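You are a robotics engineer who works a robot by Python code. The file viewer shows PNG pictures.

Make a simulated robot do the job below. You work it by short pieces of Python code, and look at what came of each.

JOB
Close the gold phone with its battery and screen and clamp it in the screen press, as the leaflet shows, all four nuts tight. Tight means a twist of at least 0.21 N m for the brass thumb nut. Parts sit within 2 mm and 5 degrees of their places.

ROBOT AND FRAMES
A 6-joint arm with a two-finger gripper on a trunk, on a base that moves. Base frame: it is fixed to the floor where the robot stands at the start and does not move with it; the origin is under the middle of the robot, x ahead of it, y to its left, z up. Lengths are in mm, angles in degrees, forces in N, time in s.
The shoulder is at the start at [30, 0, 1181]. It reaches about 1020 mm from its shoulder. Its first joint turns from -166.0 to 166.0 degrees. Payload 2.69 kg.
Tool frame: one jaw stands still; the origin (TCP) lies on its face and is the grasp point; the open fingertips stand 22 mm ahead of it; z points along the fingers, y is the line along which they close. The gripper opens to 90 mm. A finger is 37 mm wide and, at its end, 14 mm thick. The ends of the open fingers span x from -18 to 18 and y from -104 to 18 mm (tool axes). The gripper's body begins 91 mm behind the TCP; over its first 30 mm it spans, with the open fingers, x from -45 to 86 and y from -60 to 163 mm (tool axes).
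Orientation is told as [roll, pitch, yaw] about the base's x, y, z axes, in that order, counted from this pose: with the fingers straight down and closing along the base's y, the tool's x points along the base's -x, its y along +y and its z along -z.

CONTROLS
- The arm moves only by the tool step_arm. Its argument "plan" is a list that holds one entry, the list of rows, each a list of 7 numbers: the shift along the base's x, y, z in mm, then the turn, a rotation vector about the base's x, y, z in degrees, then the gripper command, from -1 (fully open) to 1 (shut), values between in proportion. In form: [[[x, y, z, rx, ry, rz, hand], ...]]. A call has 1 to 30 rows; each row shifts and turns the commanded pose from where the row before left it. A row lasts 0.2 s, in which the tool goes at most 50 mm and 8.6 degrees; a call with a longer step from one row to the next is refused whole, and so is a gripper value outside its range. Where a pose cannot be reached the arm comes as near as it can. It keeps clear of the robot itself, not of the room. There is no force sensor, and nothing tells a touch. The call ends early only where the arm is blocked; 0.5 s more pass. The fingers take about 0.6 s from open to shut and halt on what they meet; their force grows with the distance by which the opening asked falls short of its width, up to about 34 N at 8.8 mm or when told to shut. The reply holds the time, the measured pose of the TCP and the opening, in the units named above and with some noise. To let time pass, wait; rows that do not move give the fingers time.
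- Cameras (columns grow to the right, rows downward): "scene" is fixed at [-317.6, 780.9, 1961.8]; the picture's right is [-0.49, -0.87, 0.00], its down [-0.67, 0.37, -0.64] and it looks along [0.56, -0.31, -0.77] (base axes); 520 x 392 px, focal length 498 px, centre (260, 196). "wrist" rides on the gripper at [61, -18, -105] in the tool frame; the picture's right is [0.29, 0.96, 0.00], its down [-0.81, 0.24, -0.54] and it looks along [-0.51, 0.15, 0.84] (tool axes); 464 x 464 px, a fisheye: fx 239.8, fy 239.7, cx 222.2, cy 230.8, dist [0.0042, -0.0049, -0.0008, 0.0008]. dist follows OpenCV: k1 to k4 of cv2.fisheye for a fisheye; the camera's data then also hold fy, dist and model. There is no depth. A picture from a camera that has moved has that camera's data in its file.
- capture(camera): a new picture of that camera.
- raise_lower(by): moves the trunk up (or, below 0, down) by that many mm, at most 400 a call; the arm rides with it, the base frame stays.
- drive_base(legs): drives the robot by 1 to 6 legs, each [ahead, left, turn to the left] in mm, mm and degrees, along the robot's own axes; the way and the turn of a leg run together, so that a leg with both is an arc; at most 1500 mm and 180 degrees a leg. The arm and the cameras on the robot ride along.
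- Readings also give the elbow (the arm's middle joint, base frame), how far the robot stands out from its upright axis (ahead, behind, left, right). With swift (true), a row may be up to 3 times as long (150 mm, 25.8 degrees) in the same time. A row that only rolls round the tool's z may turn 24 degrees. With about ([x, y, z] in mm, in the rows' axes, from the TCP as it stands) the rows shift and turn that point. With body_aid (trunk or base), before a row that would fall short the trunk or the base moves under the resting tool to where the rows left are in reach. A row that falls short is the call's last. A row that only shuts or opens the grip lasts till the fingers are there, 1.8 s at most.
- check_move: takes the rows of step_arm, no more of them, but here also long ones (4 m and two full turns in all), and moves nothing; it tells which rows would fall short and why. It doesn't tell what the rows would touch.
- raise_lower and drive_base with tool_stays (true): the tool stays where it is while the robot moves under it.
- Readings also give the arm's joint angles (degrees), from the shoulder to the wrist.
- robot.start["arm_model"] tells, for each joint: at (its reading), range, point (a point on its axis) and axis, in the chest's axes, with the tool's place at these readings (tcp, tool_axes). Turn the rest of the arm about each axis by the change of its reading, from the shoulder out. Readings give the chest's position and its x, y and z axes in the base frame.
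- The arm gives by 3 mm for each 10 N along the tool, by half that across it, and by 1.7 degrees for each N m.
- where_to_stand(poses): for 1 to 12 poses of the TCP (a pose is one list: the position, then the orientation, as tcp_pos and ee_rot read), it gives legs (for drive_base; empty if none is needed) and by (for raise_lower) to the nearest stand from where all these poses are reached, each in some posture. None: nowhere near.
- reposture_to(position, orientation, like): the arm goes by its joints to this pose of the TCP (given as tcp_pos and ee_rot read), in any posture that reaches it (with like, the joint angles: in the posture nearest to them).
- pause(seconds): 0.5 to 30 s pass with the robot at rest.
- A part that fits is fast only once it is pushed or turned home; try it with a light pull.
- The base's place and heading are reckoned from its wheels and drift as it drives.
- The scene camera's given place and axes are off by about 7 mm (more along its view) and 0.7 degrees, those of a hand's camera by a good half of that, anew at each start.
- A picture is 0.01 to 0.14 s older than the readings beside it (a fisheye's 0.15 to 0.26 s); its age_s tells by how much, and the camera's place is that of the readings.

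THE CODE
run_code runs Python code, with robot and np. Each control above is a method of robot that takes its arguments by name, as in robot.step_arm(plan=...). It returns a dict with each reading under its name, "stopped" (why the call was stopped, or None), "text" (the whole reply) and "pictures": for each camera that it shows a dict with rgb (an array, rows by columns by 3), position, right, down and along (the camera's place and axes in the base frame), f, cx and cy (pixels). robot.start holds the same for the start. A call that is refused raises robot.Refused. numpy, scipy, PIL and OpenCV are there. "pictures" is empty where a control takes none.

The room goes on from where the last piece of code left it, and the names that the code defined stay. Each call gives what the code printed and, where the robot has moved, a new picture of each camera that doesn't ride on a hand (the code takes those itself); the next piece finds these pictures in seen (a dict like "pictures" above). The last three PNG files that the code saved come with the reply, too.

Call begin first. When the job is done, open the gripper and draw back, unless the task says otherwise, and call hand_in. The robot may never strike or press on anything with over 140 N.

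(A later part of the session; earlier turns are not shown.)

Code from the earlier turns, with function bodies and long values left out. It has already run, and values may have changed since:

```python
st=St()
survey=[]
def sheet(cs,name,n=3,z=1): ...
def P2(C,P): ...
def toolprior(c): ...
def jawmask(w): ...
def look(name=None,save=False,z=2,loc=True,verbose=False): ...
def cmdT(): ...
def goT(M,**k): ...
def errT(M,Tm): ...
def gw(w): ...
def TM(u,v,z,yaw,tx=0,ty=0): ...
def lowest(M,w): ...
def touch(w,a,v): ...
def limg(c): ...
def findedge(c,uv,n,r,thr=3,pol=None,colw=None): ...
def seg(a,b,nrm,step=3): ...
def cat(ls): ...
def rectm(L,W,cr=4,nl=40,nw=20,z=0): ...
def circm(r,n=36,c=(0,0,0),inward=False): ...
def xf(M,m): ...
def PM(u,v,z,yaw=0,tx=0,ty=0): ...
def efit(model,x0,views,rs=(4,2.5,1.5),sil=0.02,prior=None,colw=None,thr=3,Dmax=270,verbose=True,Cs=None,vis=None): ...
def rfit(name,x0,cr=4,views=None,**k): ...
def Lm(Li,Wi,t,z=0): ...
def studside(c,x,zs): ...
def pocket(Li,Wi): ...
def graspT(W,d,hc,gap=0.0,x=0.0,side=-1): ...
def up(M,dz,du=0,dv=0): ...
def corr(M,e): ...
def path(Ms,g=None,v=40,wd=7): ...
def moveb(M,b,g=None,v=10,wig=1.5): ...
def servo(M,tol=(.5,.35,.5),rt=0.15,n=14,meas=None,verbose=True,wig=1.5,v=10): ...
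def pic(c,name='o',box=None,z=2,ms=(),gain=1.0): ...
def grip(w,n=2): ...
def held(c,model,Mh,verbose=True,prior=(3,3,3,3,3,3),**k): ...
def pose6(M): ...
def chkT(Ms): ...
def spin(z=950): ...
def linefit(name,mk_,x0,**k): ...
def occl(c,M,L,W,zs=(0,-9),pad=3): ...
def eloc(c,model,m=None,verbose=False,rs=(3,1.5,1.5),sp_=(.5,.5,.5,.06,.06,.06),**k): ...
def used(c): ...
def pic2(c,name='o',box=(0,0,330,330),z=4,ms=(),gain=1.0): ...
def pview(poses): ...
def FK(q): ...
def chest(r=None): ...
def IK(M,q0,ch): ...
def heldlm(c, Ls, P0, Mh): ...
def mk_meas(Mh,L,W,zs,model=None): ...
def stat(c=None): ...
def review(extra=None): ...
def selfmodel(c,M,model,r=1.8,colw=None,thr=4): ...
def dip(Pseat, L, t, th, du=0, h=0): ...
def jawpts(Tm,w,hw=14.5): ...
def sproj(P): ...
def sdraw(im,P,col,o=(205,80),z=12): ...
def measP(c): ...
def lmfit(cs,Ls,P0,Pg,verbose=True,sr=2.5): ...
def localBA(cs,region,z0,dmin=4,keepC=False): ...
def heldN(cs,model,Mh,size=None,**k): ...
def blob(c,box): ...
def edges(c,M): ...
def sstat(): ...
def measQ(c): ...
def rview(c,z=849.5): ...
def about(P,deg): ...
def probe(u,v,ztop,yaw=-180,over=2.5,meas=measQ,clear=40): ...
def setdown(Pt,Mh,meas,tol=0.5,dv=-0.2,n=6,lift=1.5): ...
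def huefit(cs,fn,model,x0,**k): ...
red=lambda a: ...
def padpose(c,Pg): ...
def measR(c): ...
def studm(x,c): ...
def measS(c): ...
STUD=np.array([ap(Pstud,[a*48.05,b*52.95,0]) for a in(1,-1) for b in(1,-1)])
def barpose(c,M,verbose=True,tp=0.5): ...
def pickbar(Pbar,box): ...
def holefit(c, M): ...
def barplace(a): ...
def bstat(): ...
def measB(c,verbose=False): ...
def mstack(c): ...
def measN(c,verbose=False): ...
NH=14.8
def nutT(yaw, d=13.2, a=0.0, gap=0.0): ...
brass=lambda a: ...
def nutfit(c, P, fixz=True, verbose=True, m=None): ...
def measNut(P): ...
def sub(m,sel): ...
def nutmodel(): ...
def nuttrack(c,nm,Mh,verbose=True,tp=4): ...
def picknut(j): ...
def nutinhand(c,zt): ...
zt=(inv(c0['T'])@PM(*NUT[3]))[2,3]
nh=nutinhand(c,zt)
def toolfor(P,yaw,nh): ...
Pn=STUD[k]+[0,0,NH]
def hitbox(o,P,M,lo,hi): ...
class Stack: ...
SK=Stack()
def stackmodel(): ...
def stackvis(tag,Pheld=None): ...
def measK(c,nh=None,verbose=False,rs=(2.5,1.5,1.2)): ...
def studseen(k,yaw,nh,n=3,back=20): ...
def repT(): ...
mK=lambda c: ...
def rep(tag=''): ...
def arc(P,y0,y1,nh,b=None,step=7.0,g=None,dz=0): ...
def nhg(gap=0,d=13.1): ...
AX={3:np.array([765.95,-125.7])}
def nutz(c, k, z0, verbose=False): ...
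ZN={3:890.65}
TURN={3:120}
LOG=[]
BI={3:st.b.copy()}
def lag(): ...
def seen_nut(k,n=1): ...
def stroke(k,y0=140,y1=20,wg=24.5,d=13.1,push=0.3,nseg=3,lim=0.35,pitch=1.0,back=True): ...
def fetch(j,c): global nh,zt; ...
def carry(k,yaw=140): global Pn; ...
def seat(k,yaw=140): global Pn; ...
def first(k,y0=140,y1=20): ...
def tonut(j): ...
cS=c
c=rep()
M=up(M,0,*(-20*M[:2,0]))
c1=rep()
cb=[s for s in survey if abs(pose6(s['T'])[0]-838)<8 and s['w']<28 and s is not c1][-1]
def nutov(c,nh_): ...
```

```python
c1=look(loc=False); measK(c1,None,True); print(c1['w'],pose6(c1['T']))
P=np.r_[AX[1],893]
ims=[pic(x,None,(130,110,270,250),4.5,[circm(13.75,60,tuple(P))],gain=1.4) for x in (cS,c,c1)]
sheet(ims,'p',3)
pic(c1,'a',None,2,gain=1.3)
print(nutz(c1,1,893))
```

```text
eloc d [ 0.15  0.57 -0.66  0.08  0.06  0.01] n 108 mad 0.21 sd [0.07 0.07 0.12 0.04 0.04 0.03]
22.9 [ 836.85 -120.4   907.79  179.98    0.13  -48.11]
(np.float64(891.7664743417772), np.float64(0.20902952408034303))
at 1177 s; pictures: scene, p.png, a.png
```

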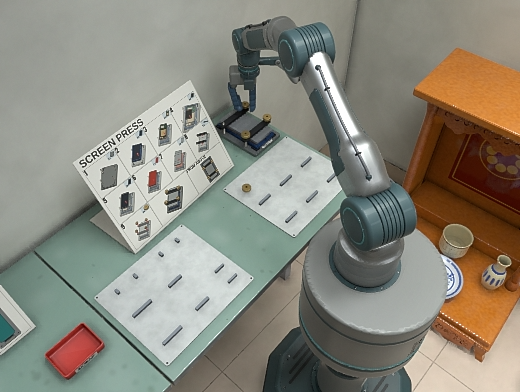

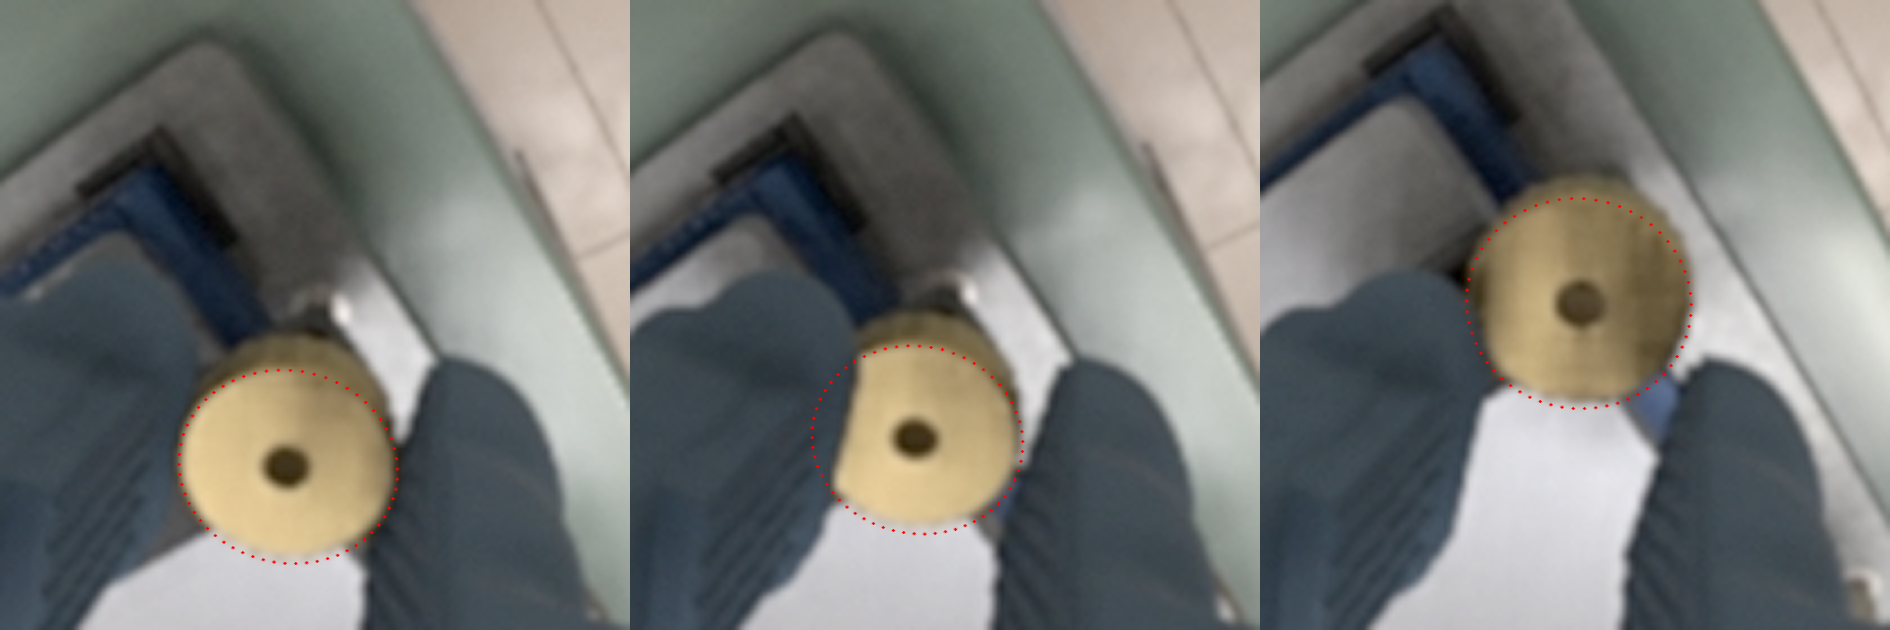

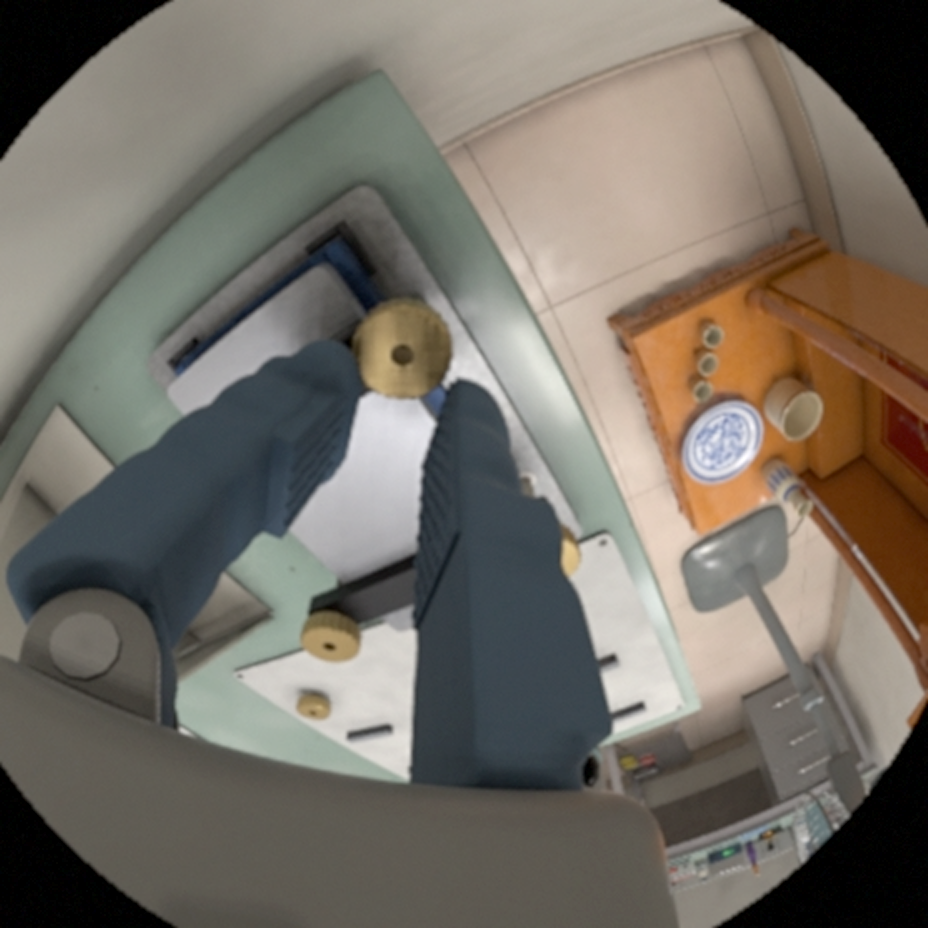

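```python
ZN[1]=891.3; TURN[1]=0; SK.nuts[1]=891.3; BI[1]=st.b.copy()
def approach(k,yaw,d=13.1):
    P=np.r_[AX[k],ZN[k]]
    for dz in (12,0):
        path([corr(toolfor(P+[0,0,dz],yaw,nhg(3,d)),-BI[k])],v=6)
        c,z,s=seen_nut(k); e=errT(c['T'],cmdT()); print('  z %.2f side %.2f'%(z,s),'e-b',e-BI[k])
        if abs(e-BI[k])[:3].max()<2.5: BI[k]=BI[k]+0.25*(e-BI[k])
    return c
path([up(cmdT(),8)],v=6); grip(35,3)
c=approach(1,132)
for i in range(2):
    if stroke(1,y0=132,y1=22,push=1.2): break
sheet([pic(x,None,(110,100,280,270),3,gain=1.3) for x in [c]+[L[-1] for L in LOG[-2:]]],'p',3)
```

```text
z 891.51 side -0.39 e-b [-0.31 -1.03  0.18  0.06  0.36 -0.09]
  z 891.62 side -0.37 e-b [-0.04 -0.59 -0.09  0.07  0.36 -0.05]
1 turn 110.0 z 891.34 side -0.28 w 26.8 [26.8, 26.8, 26.8] lag0 -0.24 [-0.17 -0.41 -0.24] open -0.24 b [ 1.21  1.59 -3.17]
1 turn 220.0 z 890.84 side -0.33 w 26.9 [26.9, 26.9, 26.9] lag0 -0.00 [-0.03 -0.37 -0.  ] open 0.00 b [ 1.24  1.69 -3.28]
at 1204 s; pictures: scene, p.png
```

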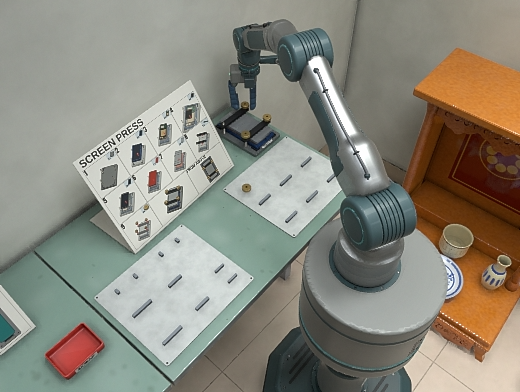

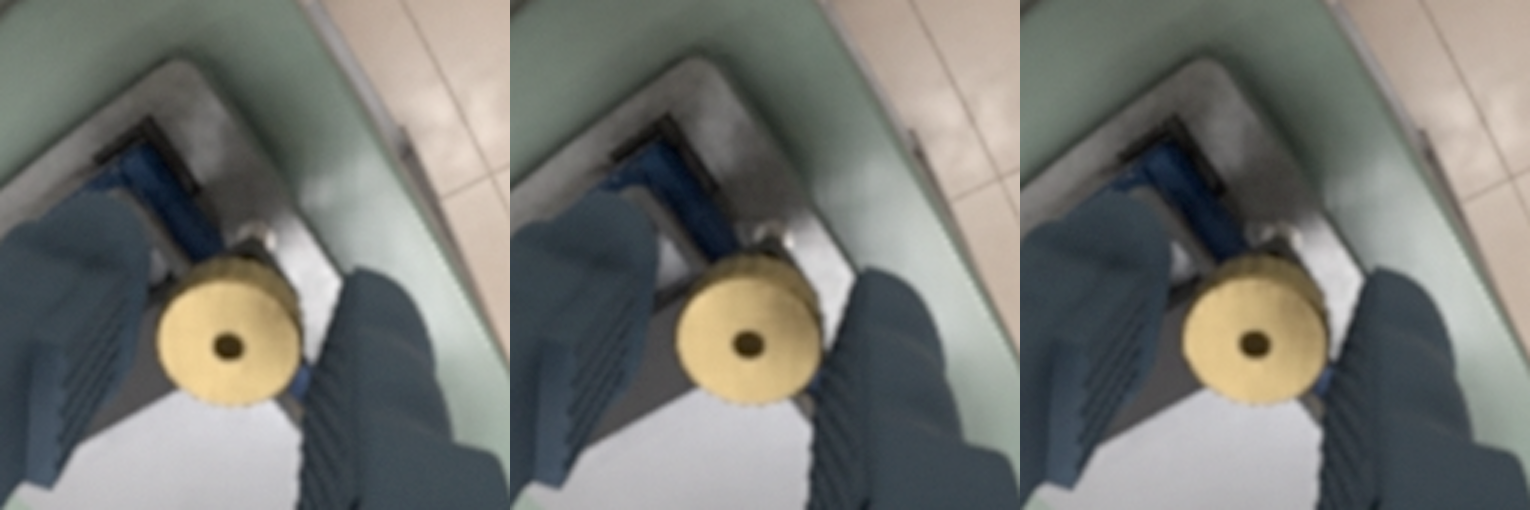

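```python
for i in range(3):
    if stroke(1,y0=132,y1=22,push=1.0): break
c=tonut(0)
```

```text
1 turn 330.0 z 890.82 side -0.32 w 27.2 [27.2, 27.2, 27.2] lag0 -0.07 [-0.3   0.27 -0.17] open 0.03 b [ 1.22  1.86 -3.38]
1 turn 440.0 z 890.24 side -0.31 w 26.7 [27.1, 26.8, 26.8] lag0 0.09 [-0.04 -0.17 -0.11] open 0.20 b [ 1.16  1.88 -3.5 ]
1 turn 550.0 z 889.94 side -0.24 w 27.0 [27.0, 27.0, 27.0] lag0 0.26 [ 0.13 -0.01  0.26] open 0.26 b [ 1.26  2.16 -3.61]
[ 1.66  1.94 -0.84 -0.45 -0.24  0.42] 36.4
at 1245 s; pictures: scene, a.png
```

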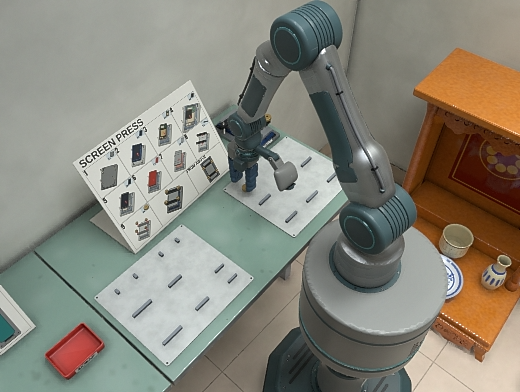

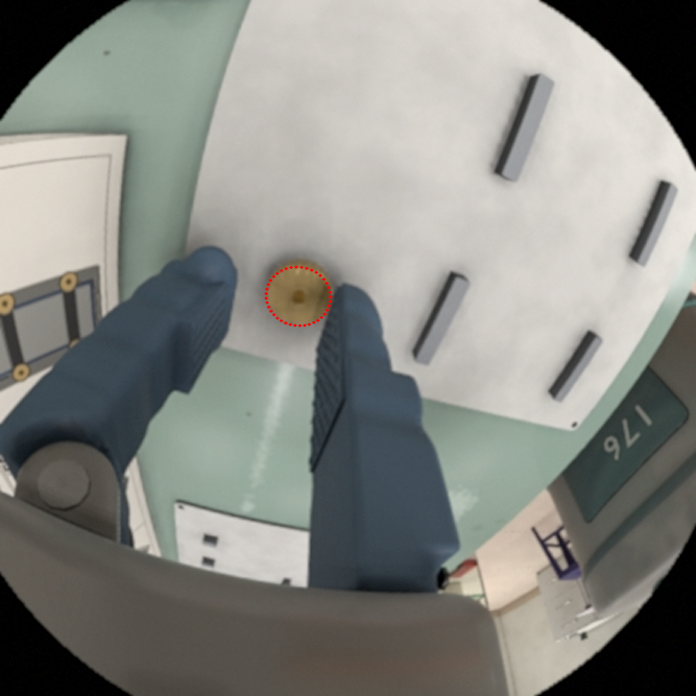

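```python
c,c0=fetch(0,c)
sheet([pic(x,None,(110,120,280,290),3.5,[xf(x['T'],circm(13.75,40,tuple(nh)))],gain=1.3) for x in (c0,c)],'p',2)
```

```text
servo it 2 err [-0.25  0.63 -0.95 -0.08  0.08 -0.21] bias [ 1.26  2.82 -1.68 -0.53 -0.13  0.21] w 36.4
servo it 2 err [ 0.09 -0.41  0.31  0.16 -0.08  0.3 ] bias [ 1.27  3.54 -2.58 -0.35 -0.37  0.13] w 36.4
(np.float64(826.7642115358341), np.float64(832.7072103765023)) [-0.61 -0.32  0.  ]
  nut d [-0.03 -0.02  0.11  0.03  0.26] n 46 mad 0.08 sd [0.11 0.23 0.3  2.09 1.32]
  nut d [-0.77  0.77  1.04 -2.27  1.51] n 46 mad 0.14 sd [0.12 0.21 0.34 1.9  1.23]
27.4
  nut d [-0.03  0.4   0.55 -1.89  0.85] n 46 mad 0.09 sd [0.13 0.17 0.34 1.55 1.12]
26.3
  nut d [ 0.09  0.06 -0.71 -1.43 -1.63] n 46 mad 0.16 sd [0.14 0.2  0.32 1.8  1.15]
26.3 [644.87 113.94 855.15  -5.45   1.12  90.01] in tool [   0.42  -12.78    7.56  174.51   -1.16 -179.77]
nh [ -0.15 -13.03   8.53]
at 1255 s; pictures: scene, p.png
```

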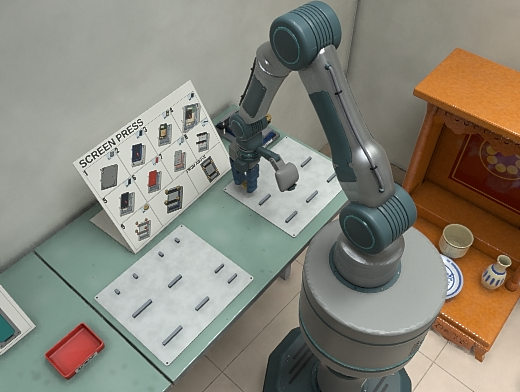

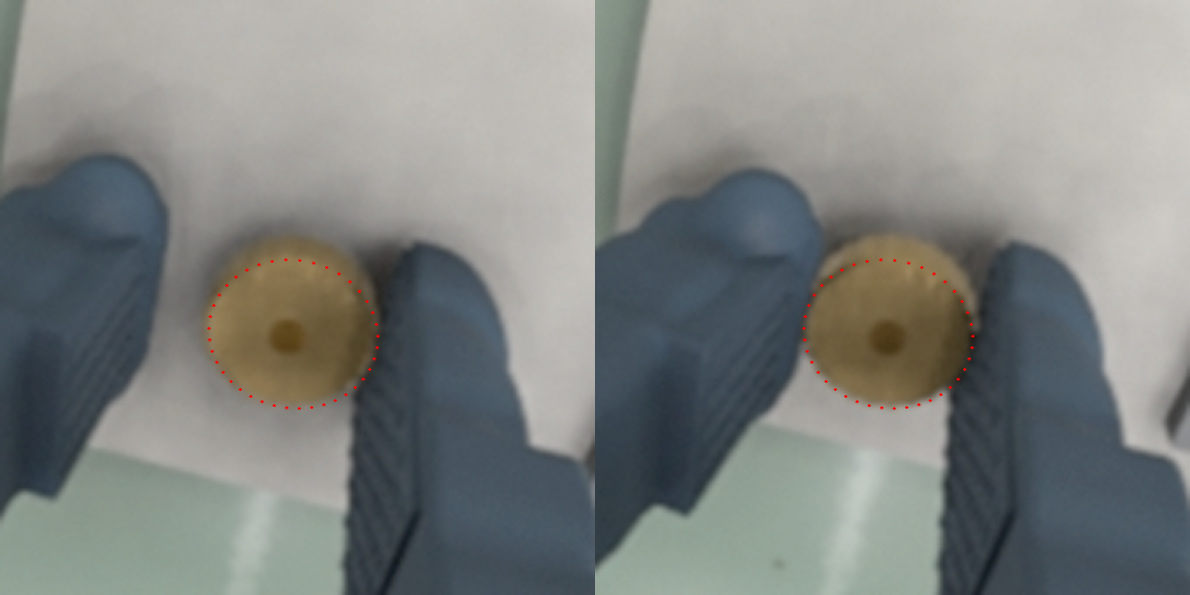

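```python
k=0; yaw=132
Pn=STUD[k]+[0,0,NH]; M=toolfor(Pn+[0,0,28],yaw,nh)
C0=cmdT(); A=up(C0,935-C0[2,3]); A2=up(A,0,0,-45-A[1,3]); B=up(M,940-M[2,3],0,-18)
chkT([A,A2,B,M]); path([A,A2,B],v=30)
c=look(loc=False); st.b=errT(toolprior(c),cmdT()); moveb(M,st.b,v=8)
c=look(loc=False); measK(c,nh,True); st.b=errT(c['T'],cmdT()); print('b',st.b,c['q'],nutinhand(c,zt)-nh,c['w'])
u=P2(c['C'],STUD[k]).astype(int)
sheet([pic(c,None,None,2,[stackmodel()[0]],gain=1.3),pic(c,None,(u[0]-58,u[1]-40,u[0]+58,u[1]+76),8,[circm(3,24,tuple(STUD[k]))],gain=1.3)],'p',2)
```

```text
eloc d [-0.55 -0.03 -0.06 -0.02 -0.03  0.06] n 223 mad 0.22 sd [0.07 0.06 0.07 0.03 0.03 0.02]
b [ 1.94  2.89 -2.97  0.04 -0.46  0.37] [17.4, 50.2, 0.0, 72.2, 0.2, 57.5, -149.9] [-0.01  0.01  0.  ] 26.3
at 1261 s; pictures: scene, p.png
```

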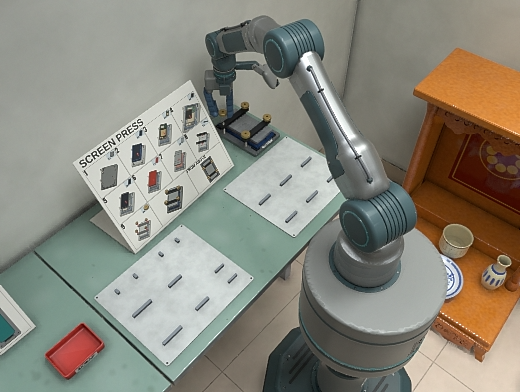

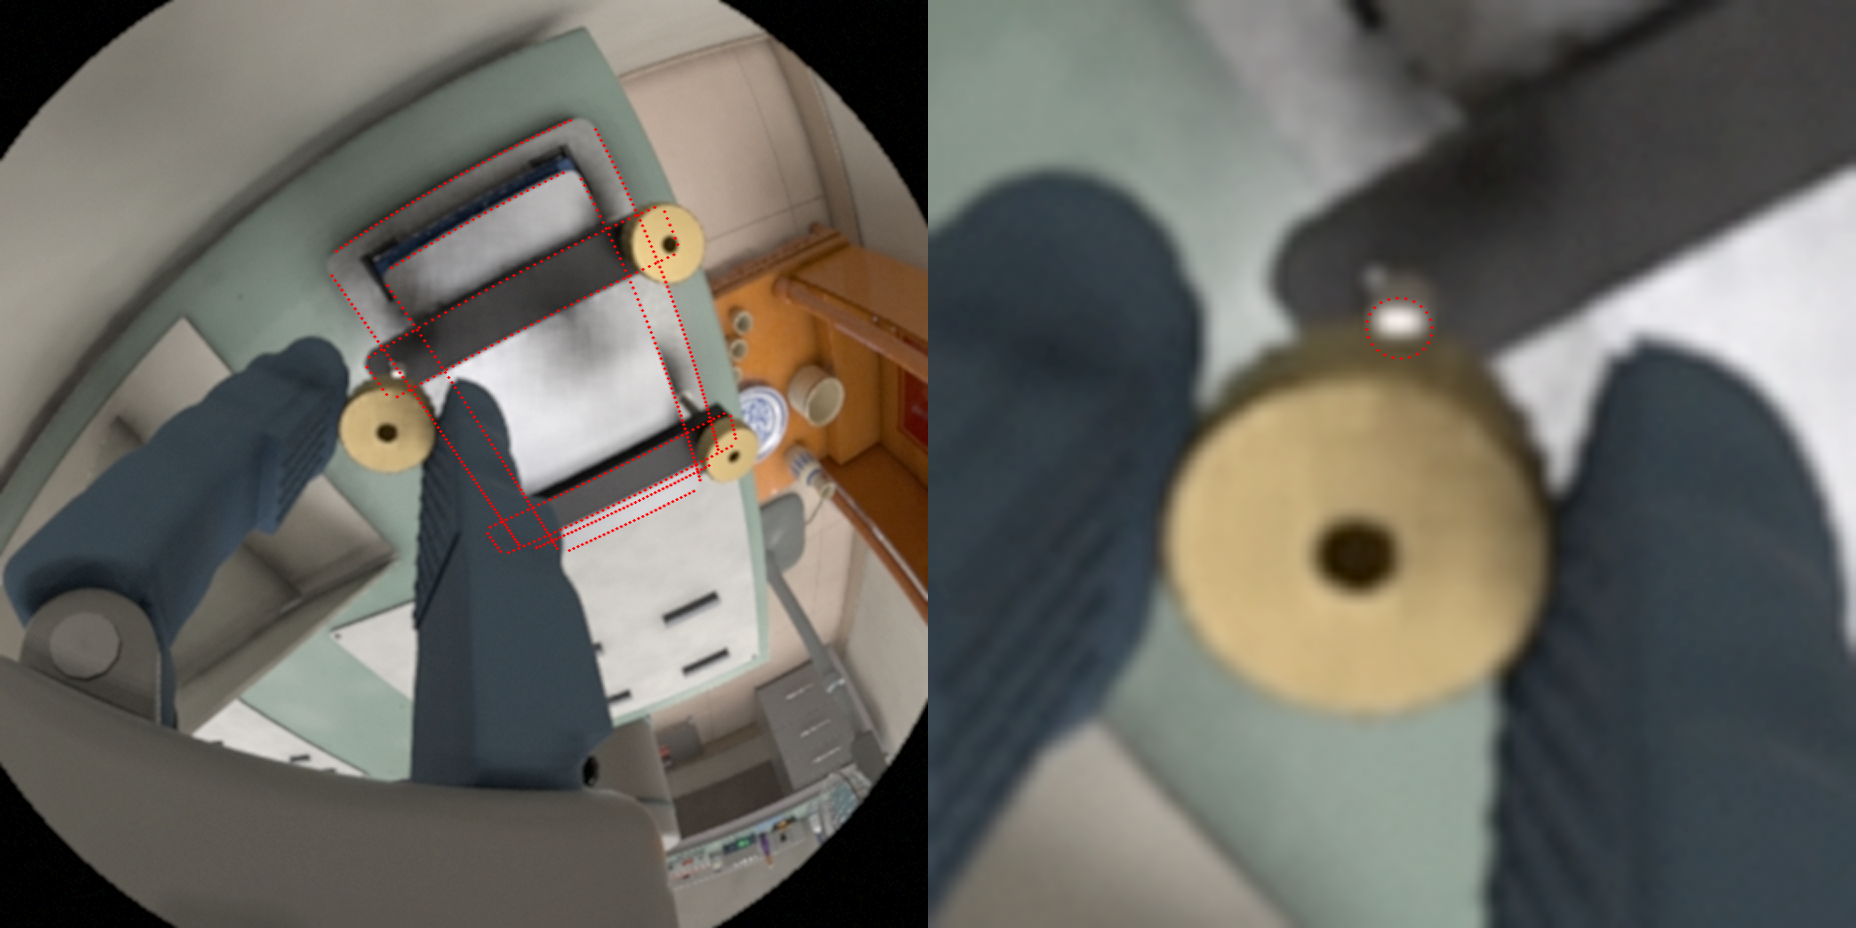

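```python
AX[0]=np.array([862.15,-20.0])
c=seat(0,132)
```

```text
nut [-0.68  1.38  4.9 ]
  nut [-0.1  -0.47  3.91]
  nut [ 0.3  -0.53  6.35]
  nut [ 0.24 -0.76  4.  ]
  nut [ 0.58 -0.82  2.36]
b [ 1.47  3.55 -3.89 -0.13 -0.39  0.22]
  nut [-0.42 -0.22  4.32]
 cmd [-0. -0. -1.] nut [ 0.48 -0.56 -0.28] inhand [-0.04 -0.02] rot [-0.13 -0.39  0.22] rep z 0.07 26.3
 cmd [-0. -0. -3.] nut [-0.22  0.1  -3.13] inhand [-0.07 -0.11] rot [-0.06 -0.33  0.32] rep z -0.23 26.3
 cmd [-0.  -0.  -4.8] nut [-0.16  0.11 -3.28] inhand [-0.09 -0.1 ] rot [-0.06 -0.33  0.32] rep z 1.47 26.3
at 1271 s; pictures: scene, p.png
```

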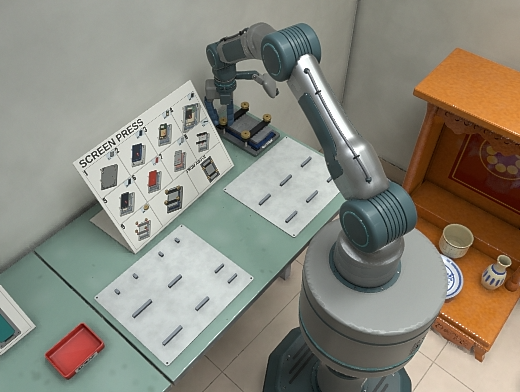

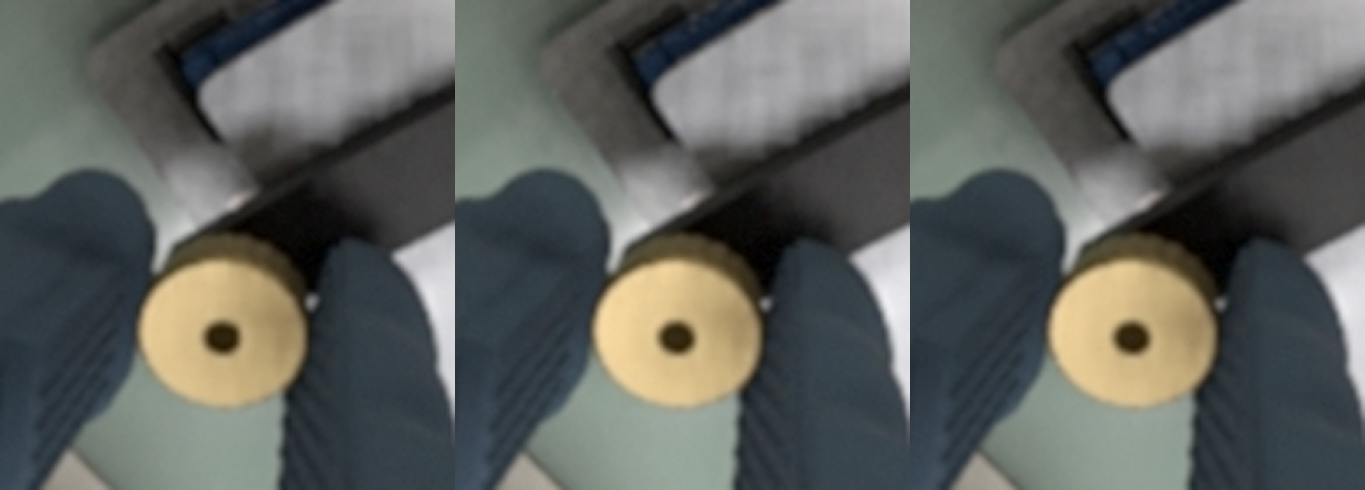

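```python
L0=[0.3]
def lag(): return errT(repT(),cmdT())[5]-L0[0]
c=first(0,132,52)
for i in range(3):
    if stroke(0,y0=132,y1=52,push=1.0,nseg=2,lim=0.45): break
sheet([pic(L[-1],None,(110,100,280,270),2.5,gain=1.3) for L in LOG[-4:]],'p',4)
```

```text
112.0 [ 0.26 -0.09  1.17 -0.13  0.06  0.1 ] 26.3
   92.0 [-1.68  0.69  1.37 -0.11  0.3   0.2 ] 26.3
   72.0 [-1.34  0.56  2.17 -0.1   0.35  0.3 ] 26.3
   52.0 [ 0.17  0.3   1.47 -0.37  0.67  0.1 ] 26.3
z 891.993881203492 side -0.07604924595178422
0 turn 160.0 z 891.56 side -0.12 w 27.1 [27.1, 27.1] lag0 -0.28 [ 0.22 -0.28] open -0.18 b [ 1.49  3.62 -3.82]
0 turn 240.0 z 891.52 side -0.08 w 27.2 [27.0, 27.0] lag0 -0.30 [-0.1 -0.2] open -0.20 b [ 1.48  3.67 -3.64]
0 turn 320.0 z 891.38 side 0.02 w 27.1 [27.1, 27.1] lag0 0.01 [-0.09 -0.19] open -0.29 b [ 1.41  3.7  -3.58]
at 1309 s; pictures: scene, p.png
```

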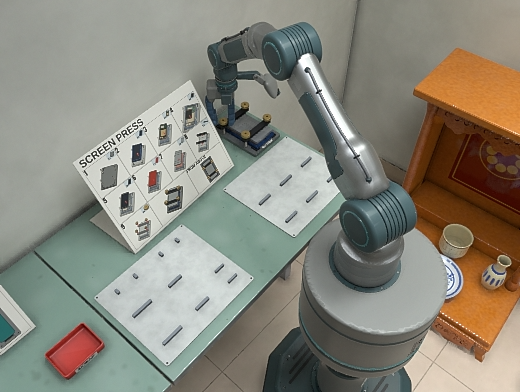

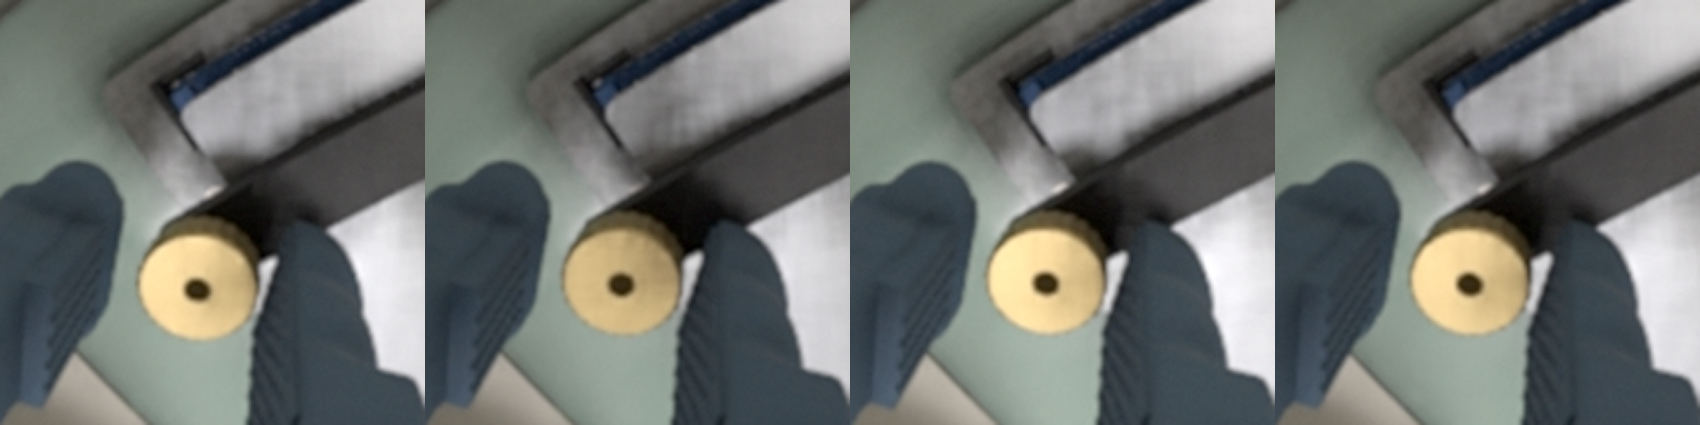

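```python
ZOFF={3:-0.25,2:0.8,1:0.35,0:1.1}
def zmod(k): return 891.2-TURN[k]/360
def stroke(k,y0=140,y1=20,wg=25.0,d=13.0,push=0.2,nseg=3,lim=0.45):
    ZN[k]=max(zmod(k),ZMIN); P=np.r_[AX[k],ZN[k]]; b=BI[k]; Pp=P-[0,0,push]
    path([corr(toolfor(Pp,y0,nhg(0,d)),-b)],v=3); la=lag()
    grip(wg,3); w0=st.last['width']; l0=lag(); ls=[];ws=[]; ys=np.linspace(y0,y1,nseg+1); stop=False
    for ya,yb in zip(ys[:-1],ys[1:]):
        arc(Pp,ya,yb,nhg(0,d),b=b,step=8.1); ls.append(lag()); ws.append(st.last['width'])
        if ls[-1]>lim: stop=True; break
    cg=look(loc=False)
    grip(35,3); lo=lag()
    path([corr(toolfor(P,yb,nhg(3,d)),-b)],v=3); l1=lag()
    TURN[k]+=y0-yb
    arc(P,yb,y0,nhg(3,d),b=b,step=8.1); l2=lag(); ZN[k]+=ZOFF[k]; c,z,s=seen_nut(k); ZN[k]-=ZOFF[k]
    e=errT(c['T'],cmdT())
    if abs(e-b)[:3].max()<2: BI[k]=b+0.15*(e-b)
    SK.nuts[k]=ZN[k]; L0[0]+=0.25*np.mean([la,lo,l1,l2])
    LOG.append((k,TURN[k],z,s,ls,cg,c))
    print(k,'turn %d'%TURN[k],'z %.2f (model %.2f) side %.2f'%(z-ZOFF[k],zmod(k),s),'w',w0,ws[-1],'lag pre %.2f %.2f'%(la,l0),np.array(ls),'open %.2f %.2f %.2f'%(lo,l1,l2),'L0 %.2f'%L0[0])
    return stop
ZMIN=887.8; L0[0]=0.1
while TURN[0]<950:
    if stroke(0,y0=132,y1=52,nseg=3): break
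sheet([pic(L[-1],None,(110,100,280,270),2.5,gain=1.3) for L in LOG[-4:]],'p',4)
```

```text
0 turn 400 z 890.02 (model 890.09) side -0.07 w 27.2 27.2 lag pre -0.00 -0.00 [ 0.07  0.03 -0.1 ] open -0.30 -0.10 0.30 L0 0.09
0 turn 480 z 889.63 (model 889.87) side -0.07 w 26.8 26.8 lag pre -0.00 -0.00 [-0.33 -0.27 -0.3 ] open -0.20 -0.20 -0.30 L0 0.05
0 turn 560 z 889.48 (model 889.64) side -0.09 w 27.3 27.3 lag pre 0.28 0.28 [-0.46 -0.19  0.18] open -0.02 0.08 0.18 L0 0.08
0 turn 640 z 889.28 (model 889.42) side -0.05 w 27.5 26.9 lag pre -0.07 -0.27 [ 0.   -0.13 -0.17] open -0.17 -0.27 -0.07 L0 0.05
0 turn 720 z 889.27 (model 889.20) side 0.02 w 26.7 26.7 lag pre 0.21 0.21 [ 0.08 -0.25 -0.39] open -0.09 -0.09 0.01 L0 0.05
0 turn 800 z 888.81 (model 888.98) side -0.04 w 27.2 27.2 lag pre -0.22 -0.32 [-0.35 -0.19 -0.42] open -0.32 -0.32 0.08 L0 -0.00
0 turn 880 z 888.77 (model 888.76) side -0.03 w 27.3 26.7 lag pre -0.09 -0.29 [-0.12 -0.26 -0.19] open -0.19 -0.19 0.01 L0 -0.03
0 turn 960 z 888.39 (model 888.53) side -0.08 w 27.1 27.1 lag pre -0.07 -0.07 [-0.3  -0.24 -0.37] open -0.17 -0.07 0.13 L0 -0.04
at 1391 s; pictures: scene, p.png
```

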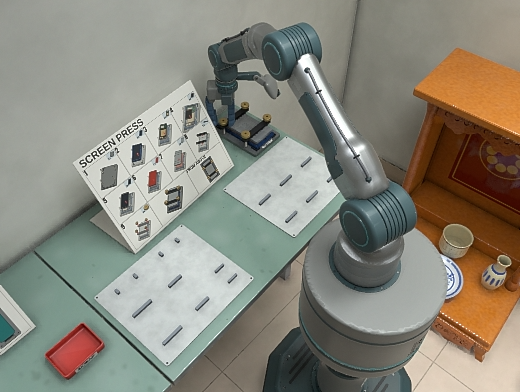

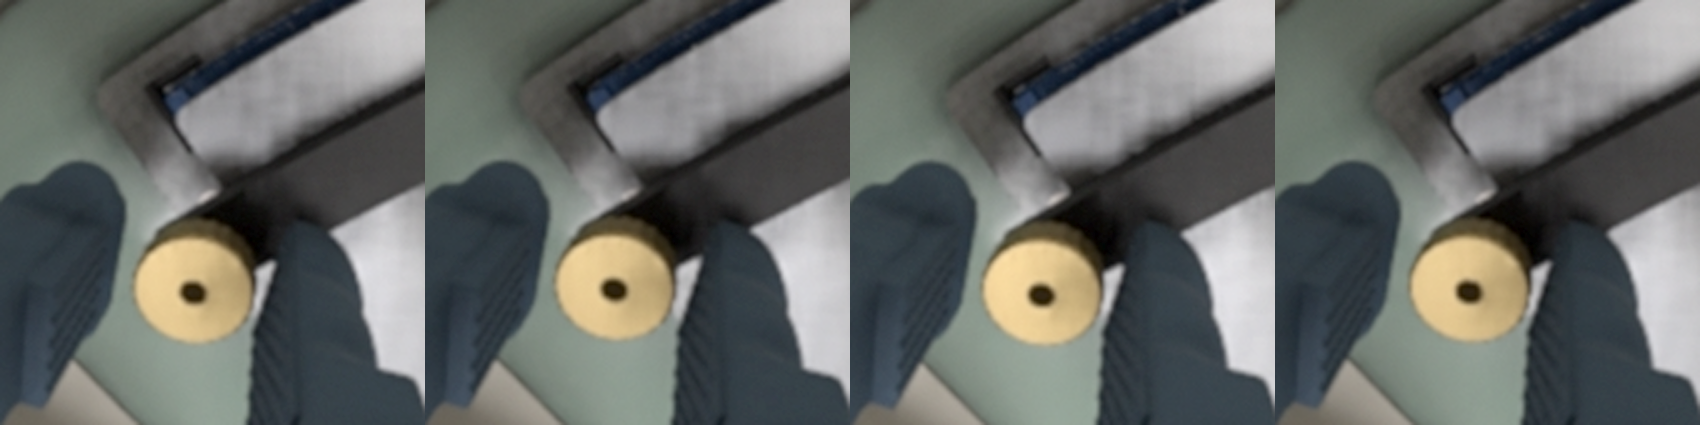

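```python
YR={0:(132,52),1:(132,22),2:(140,20),3:(138,18)}
def tostud(k,yaw=None,d=13.0):
    yaw=YR[k][0] if yaw is None else yaw
    ZN[k]=max(zmod(k),ZMIN); P=np.r_[AX[k],ZN[k]]
    A=up(cmdT(),28); B=corr(toolfor(P+[0,0,28],yaw,nhg(3,d)),-BI[k]); chkT([A,B]); path([A],v=10); path([B],v=25)
    ls=[]
    for dz in (16,0):
        path([corr(toolfor(P+[0,0,dz],yaw,nhg(3,d)),-BI[k])],v=6); ls.append(lag())
        ZN[k]+=ZOFF[k]; c,z,s=seen_nut(k); ZN[k]-=ZOFF[k]; e=errT(c['T'],cmdT()); print('  at',k,'z %.2f (model %.2f) side %.2f'%(z-ZOFF[k],zmod(k),s),'e-b',e-BI[k])
        if abs(e-BI[k])[:3].max()<2.5: BI[k]=BI[k]+0.3*(e-BI[k])
        else: raise RuntimeError('off')
    L0[0]+=0.6*np.mean(ls)
    return c
for k in (3,1,2):
    tostud(k)
    while TURN[k]<950:
        y0,y1=YR[k]; y1=max(y1,y0-(965-TURN[k]))
        if stroke(k,y0=y0,y1=y1,nseg=3): break
sheet([pic([L for L in LOG if L[0]==k][-1][-1],None,(0,0,464,330),1.9,gain=1.3) for k in range(4)],'p',2)
```

```text
at 3 z 889.48 (model 889.53) side -0.23 e-b [ 0.07  2.25 -1.48  0.13 -0.53 -0.02]
  at 3 z 889.55 (model 889.53) side -0.20 e-b [ 1.33  0.65 -1.09 -0.08 -0.22 -0.04]
3 turn 720 z 889.50 (model 889.20) side -0.20 w 27.0 27.0 lag pre -0.12 -0.12 [-0.22 -0.01 -0.21] open -0.32 -0.21 0.38 L0 -0.21
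3 turn 840 z 889.15 (model 888.87) side -0.16 w 26.9 26.9 lag pre 0.02 0.02 [ 0.03  0.03 -0.07] open -0.07 -0.07 0.12 L0 -0.21
3 turn 960 z 888.71 (model 888.53) side -0.19 w 26.9 26.9 lag pre -0.20 0.20 [ 0.  -0.1  0.2] open -0.10 -0.00 0.10 L0 -0.22
  at 1 z 889.63 (model 889.67) side -0.40 e-b [ 1.59 -1.15 -0.62 -0.17 -0.09  0.01]
  at 1 z 889.66 (model 889.67) side -0.29 e-b [ 1.15 -1.17  0.51 -0.17 -0.08  0.03]
1 turn 660 z 889.26 (model 889.37) side -0.24 w 27.2 26.9 lag pre 0.11 0.11 [-0.32  0.05 -0.18] open 0.01 0.01 0.21 L0 -0.05
1 turn 770 z 888.96 (model 889.06) side -0.36 w 27.3 27.3 lag pre -0.01 0.19 [ 0.05 -0.18 -0.31] open -0.11 -0.11 0.19 L0 -0.05
1 turn 880 z 888.85 (model 888.76) side -0.29 w 27.2 26.8 lag pre 0.19 -0.11 [-0.04  0.22  0.29] open 0.39 0.39 0.29 L0 0.03
1 turn 965 z 888.48 (model 888.52) side -0.25 w 27.2 27.2 lag pre 0.03 0.03 [ 0.16 -0.01 -0.07] open 0.23 0.23 0.13 L0 0.06
  at 2 z 889.57 (model 889.53) side 0.02 e-b [-0.11  2.26 -0.07 -0.34 -0.75  0.37]
  at 2 z 889.71 (model 889.53) side -0.01 e-b [ 0.84  1.8  -0.99  0.1  -0.4   0.33]
2 turn 720 z 889.23 (model 889.20) side -0.05 w 26.6 26.6 lag pre 0.25 0.35 [-0.05 -0.15 -0.05] open -0.05 -0.05 0.05 L0 0.15
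2 turn 840 z 889.00 (model 888.87) side -0.08 w 27.2 27.2 lag pre -0.26 0.23 [-0.07  0.03 -0.27] open 0.23 0.23 0.23 L0 0.18
2 turn 960 z 888.61 (model 888.53) side -0.09 w 26.6 26.7 lag pre 0.05 0.15 [0.05 0.15 0.05] open -0.05 -0.05 0.15 L0 0.18
at 1523 s; pictures: scene, p.png
```

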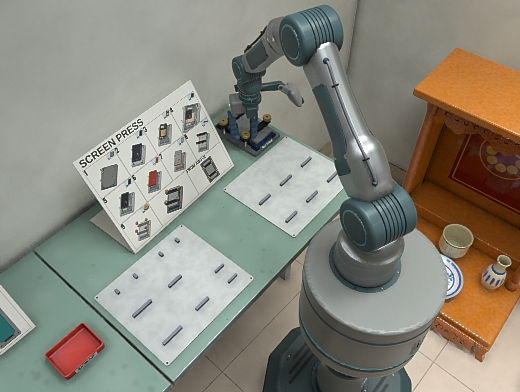

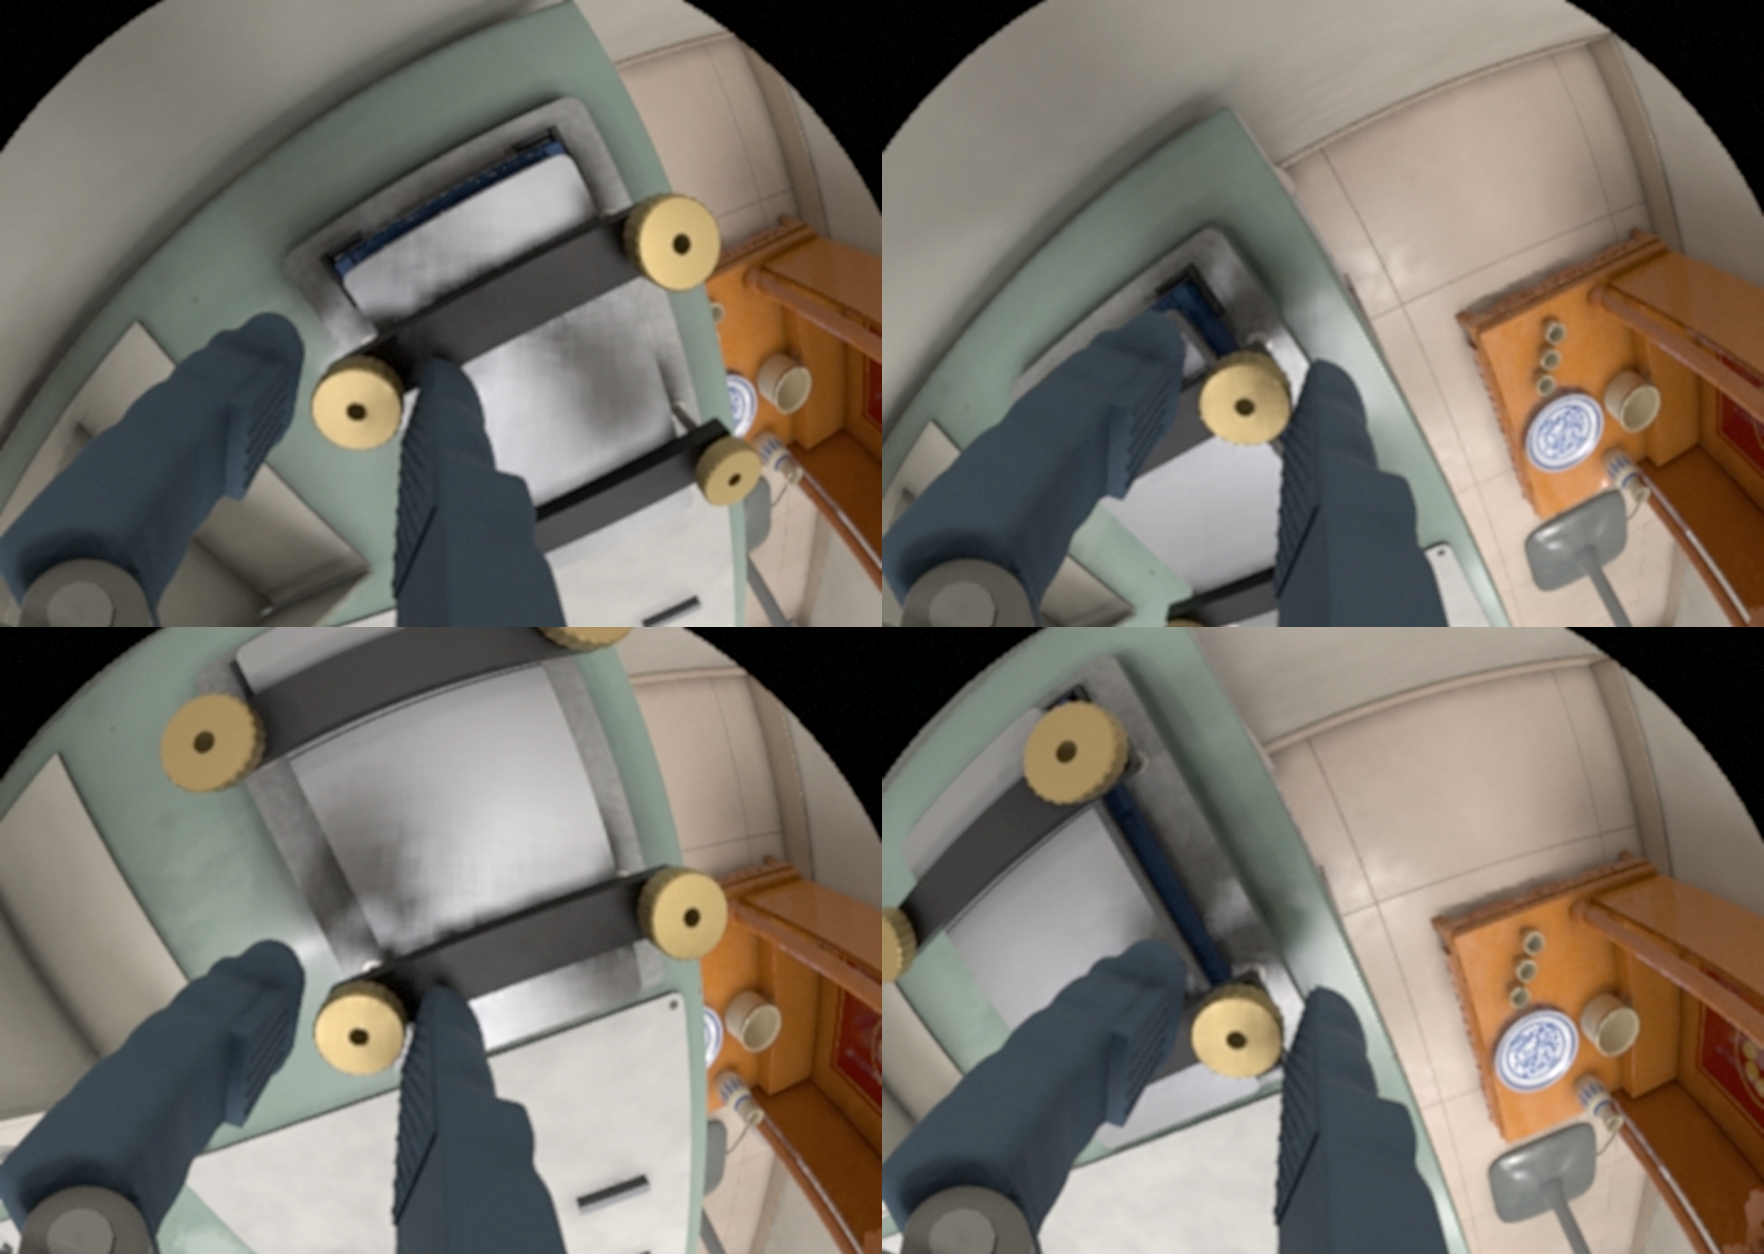

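```python
def tostud(k,yaw=None,d=13.0):
    yaw=YR[k][0] if yaw is None else yaw
    ZN[k]=max(zmod(k),ZMIN); P=np.r_[AX[k],ZN[k]]
    A=up(cmdT(),28); B=corr(toolfor(P+[0,0,28],yaw,nhg(3,d)),-BI[k]); chkT([A,B]); path([A],v=10); path([B],v=25)
    ls=[];es=[]
    for dz in (19,15,0):
        path([corr(toolfor(P+[0,0,dz],yaw,nhg(3,d)),-BI[k])],v=6); ls.append(lag())
        ZN[k]+=ZOFF[k]; c,z,s=seen_nut(k); ZN[k]-=ZOFF[k]; e=errT(c['T'],cmdT()); es.append(e-BI[k])
        if abs(e-BI[k])[:3].max()<3.5: BI[k]=BI[k]+0.35*(e-BI[k])
        else: raise RuntimeError('off')
    print('  at',k,'z %.2f (model %.2f) side %.2f'%(z-ZOFF[k],zmod(k),s),'e-b',es[-1][:3])
    L0[0]+=0.6*np.mean(ls)
    return c
YR={0:(132,52),1:(132,52),2:(132,52),3:(132,52)}
first_=True; st_={}
for rnd in range(2):
    for k in (2,1,0,3):
        tostud(k)
        st_[k]=stroke(k,y0=132,y1=52,nseg=4,lim=0.42)
    if any(st_.values()): break
print(st_,TURN)
```

```text
at 2 z 888.50 (model 888.53) side -0.10 e-b [ 0.09  0.63 -1.51]
2 turn 1040 z 888.41 (model 888.31) side 0.03 w 27.3 27.3 lag pre -0.12 -0.12 [-0.12 -0.12 -0.12 -0.12] open 0.08 0.08 0.08 L0 0.19
  at 1 z 888.27 (model 888.52) side -0.33 e-b [-0.01 -0.34 -0.9 ]
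1 turn 1045 z 888.02 (model 888.30) side -0.27 w 27.2 27.2 lag pre 0.10 0.00 [ 0.   0.  -0.2  0.1] open -0.30 -0.10 0.40 L0 0.14
  at 0 z 888.14 (model 888.53) side -0.03 e-b [-0.01  0.64 -1.32]
0 turn 1040 z 888.24 (model 888.31) side -0.02 w 27.3 27.3 lag pre 0.05 0.05 [ 0.05 -0.05 -0.35 -0.35] open -0.15 -0.15 0.15 L0 0.11
  at 3 z 889.15 (model 888.53) side -0.15 e-b [-0.55  1.01  0.12]
3 turn 1040 z 888.69 (model 888.31) side -0.19 w 27.2 27.1 lag pre -0.16 -0.06 [ 0.14  0.04  0.04 -0.16] open -0.16 0.14 0.34 L0 0.04
  at 2 z 888.21 (model 888.31) side -0.12 e-b [-0.88  0.22  0.39]
2 turn 1120 z 888.15 (model 888.09) side 0.04 w 27.5 26.7 lag pre 0.07 0.07 [-0.13 -0.23 -0.23 -0.22] open -0.43 -0.33 0.07 L0 0.07
  at 1 z 888.35 (model 888.30) side -0.30 e-b [ 0.32 -0.93 -0.98]
1 turn 1125 z 887.98 (model 888.08) side -0.40 w 26.8 26.9 lag pre -0.13 -0.13 [-0.03 -0.33  0.17 -0.13] open -0.03 0.07 0.07 L0 -0.01
  at 0 z 888.03 (model 888.31) side -0.03 e-b [-0.3  -0.03 -0.32]
0 turn 1120 z 887.80 (model 888.09) side -0.06 w 27.0 27.0 lag pre 0.36 -0.24 [ 0.16 -0.24 -0.14 -0.04] open 0.36 0.16 0.16 L0 0.02
  at 3 z 888.80 (model 888.31) side -0.16 e-b [ 0.61 -0.02 -0.31]
3 turn 1120 z 888.50 (model 888.09) side -0.21 w 27.3 27.3 lag pre 0.03 0.03 [-0.37 -0.37 -0.27 -0.27] open -0.17 -0.17 0.02 L0 0.04
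{2: False, 1: False, 0: False, 3: False} {3: np.float64(1120.0), 2: np.float64(1120.0), 1: np.float64(1125.0), 0: np.float64(1120.0)}
at 1659 s; pictures: scene
```

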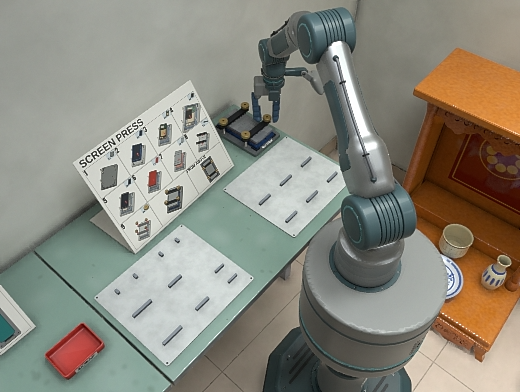

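```python
ZMIN=887.7
for rnd in range(2):
    for k in (2,1,0,3):
        tostud(k)
        st_[k]=stroke(k,y0=132,y1=52,nseg=4,lim=0.42)
    if any(st_.values()): break
print(st_,TURN)
sheet([pic([L for L in LOG if L[0]==k][-1][-2],None,(60,60,330,330),1.8,gain=1.3) for k in range(4)],'p',4)
```

```text
at 2 z 888.16 (model 888.09) side -0.01 e-b [ 0.13  0.1  -0.44]
2 turn 1200 z 887.76 (model 887.87) side -0.39 w 27.2 27.2 lag pre 0.12 0.12 [ 0.02  0.12 -0.08  0.03] open 0.02 0.03 0.12 L0 -0.09
  at 1 z 888.13 (model 888.08) side -0.44 e-b [ 0.22 -0.42  0.78]
1 turn 1205 z 887.85 (model 887.85) side -0.34 w 27.1 27.1 lag pre 0.11 0.21 [-0.29  0.01 -0.19 -0.3 ] open 0.01 0.11 -0.29 L0 0.04
  at 0 z 887.81 (model 888.09) side -0.03 e-b [ 0.69 -0.93  0.14]
0 turn 1200 z 887.46 (model 887.87) side 0.02 w 27.3 27.3 lag pre -0.06 -0.05 [-0.25  0.04 -0.35 -0.15] open -0.15 -0.15 0.24 L0 -0.00
  at 3 z 888.47 (model 888.09) side -0.40 e-b [ 0.16 -0.32  0.94]
3 turn 1200 z 888.43 (model 887.87) side -0.34 w 27.4 26.7 lag pre -0.01 -0.01 [-0.11 -0.31 -0.61 -0.41] open -0.31 -0.21 -0.21 L0 -0.07
  at 2 z 887.81 (model 887.87) side -0.47 e-b [-0.73 -0.44 -0.38]
2 turn 1280 z 887.32 (model 887.64) side -0.75 w 27.2 27.2 lag pre -0.07 -0.07 [-0.27 -0.27 -0.37 -0.37] open -0.17 0.03 0.13 L0 -0.10
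  at 1 z 887.72 (model 887.85) side -0.51 e-b [0.89 0.3  0.34]
1 turn 1285 z 888.05 (model 887.63) side -0.35 w 27.1 26.7 lag pre -0.17 -0.17 [-0.26 -0.16 -0.16 -0.17] open -0.17 -0.17 0.03 L0 -0.00
  at 0 z 887.33 (model 887.87) side -0.07 e-b [-0.9   1.03 -0.02]
0 turn 1280 z 887.18 (model 887.64) side -0.03 w 27.1 26.9 lag pre 0.17 0.17 [-0.33 -0.03 -0.13 -0.13] open -0.13 -0.23 0.17 L0 -0.21
  at 3 z 888.43 (model 887.87) side -0.39 e-b [ 1.31  0.03 -0.92]
3 turn 1280 z 888.30 (model 887.64) side -0.28 w 27.3 27.3 lag pre 0.02 0.02 [-0.38 -0.28 -0.28 -0.08] open -0.28 -0.28 0.32 L0 -0.17
{2: False, 1: False, 0: False, 3: False} {3: np.float64(1280.0), 2: np.float64(1280.0), 1: np.float64(1285.0), 0: np.float64(1280.0)}
at 1796 s; pictures: scene, p.png
```

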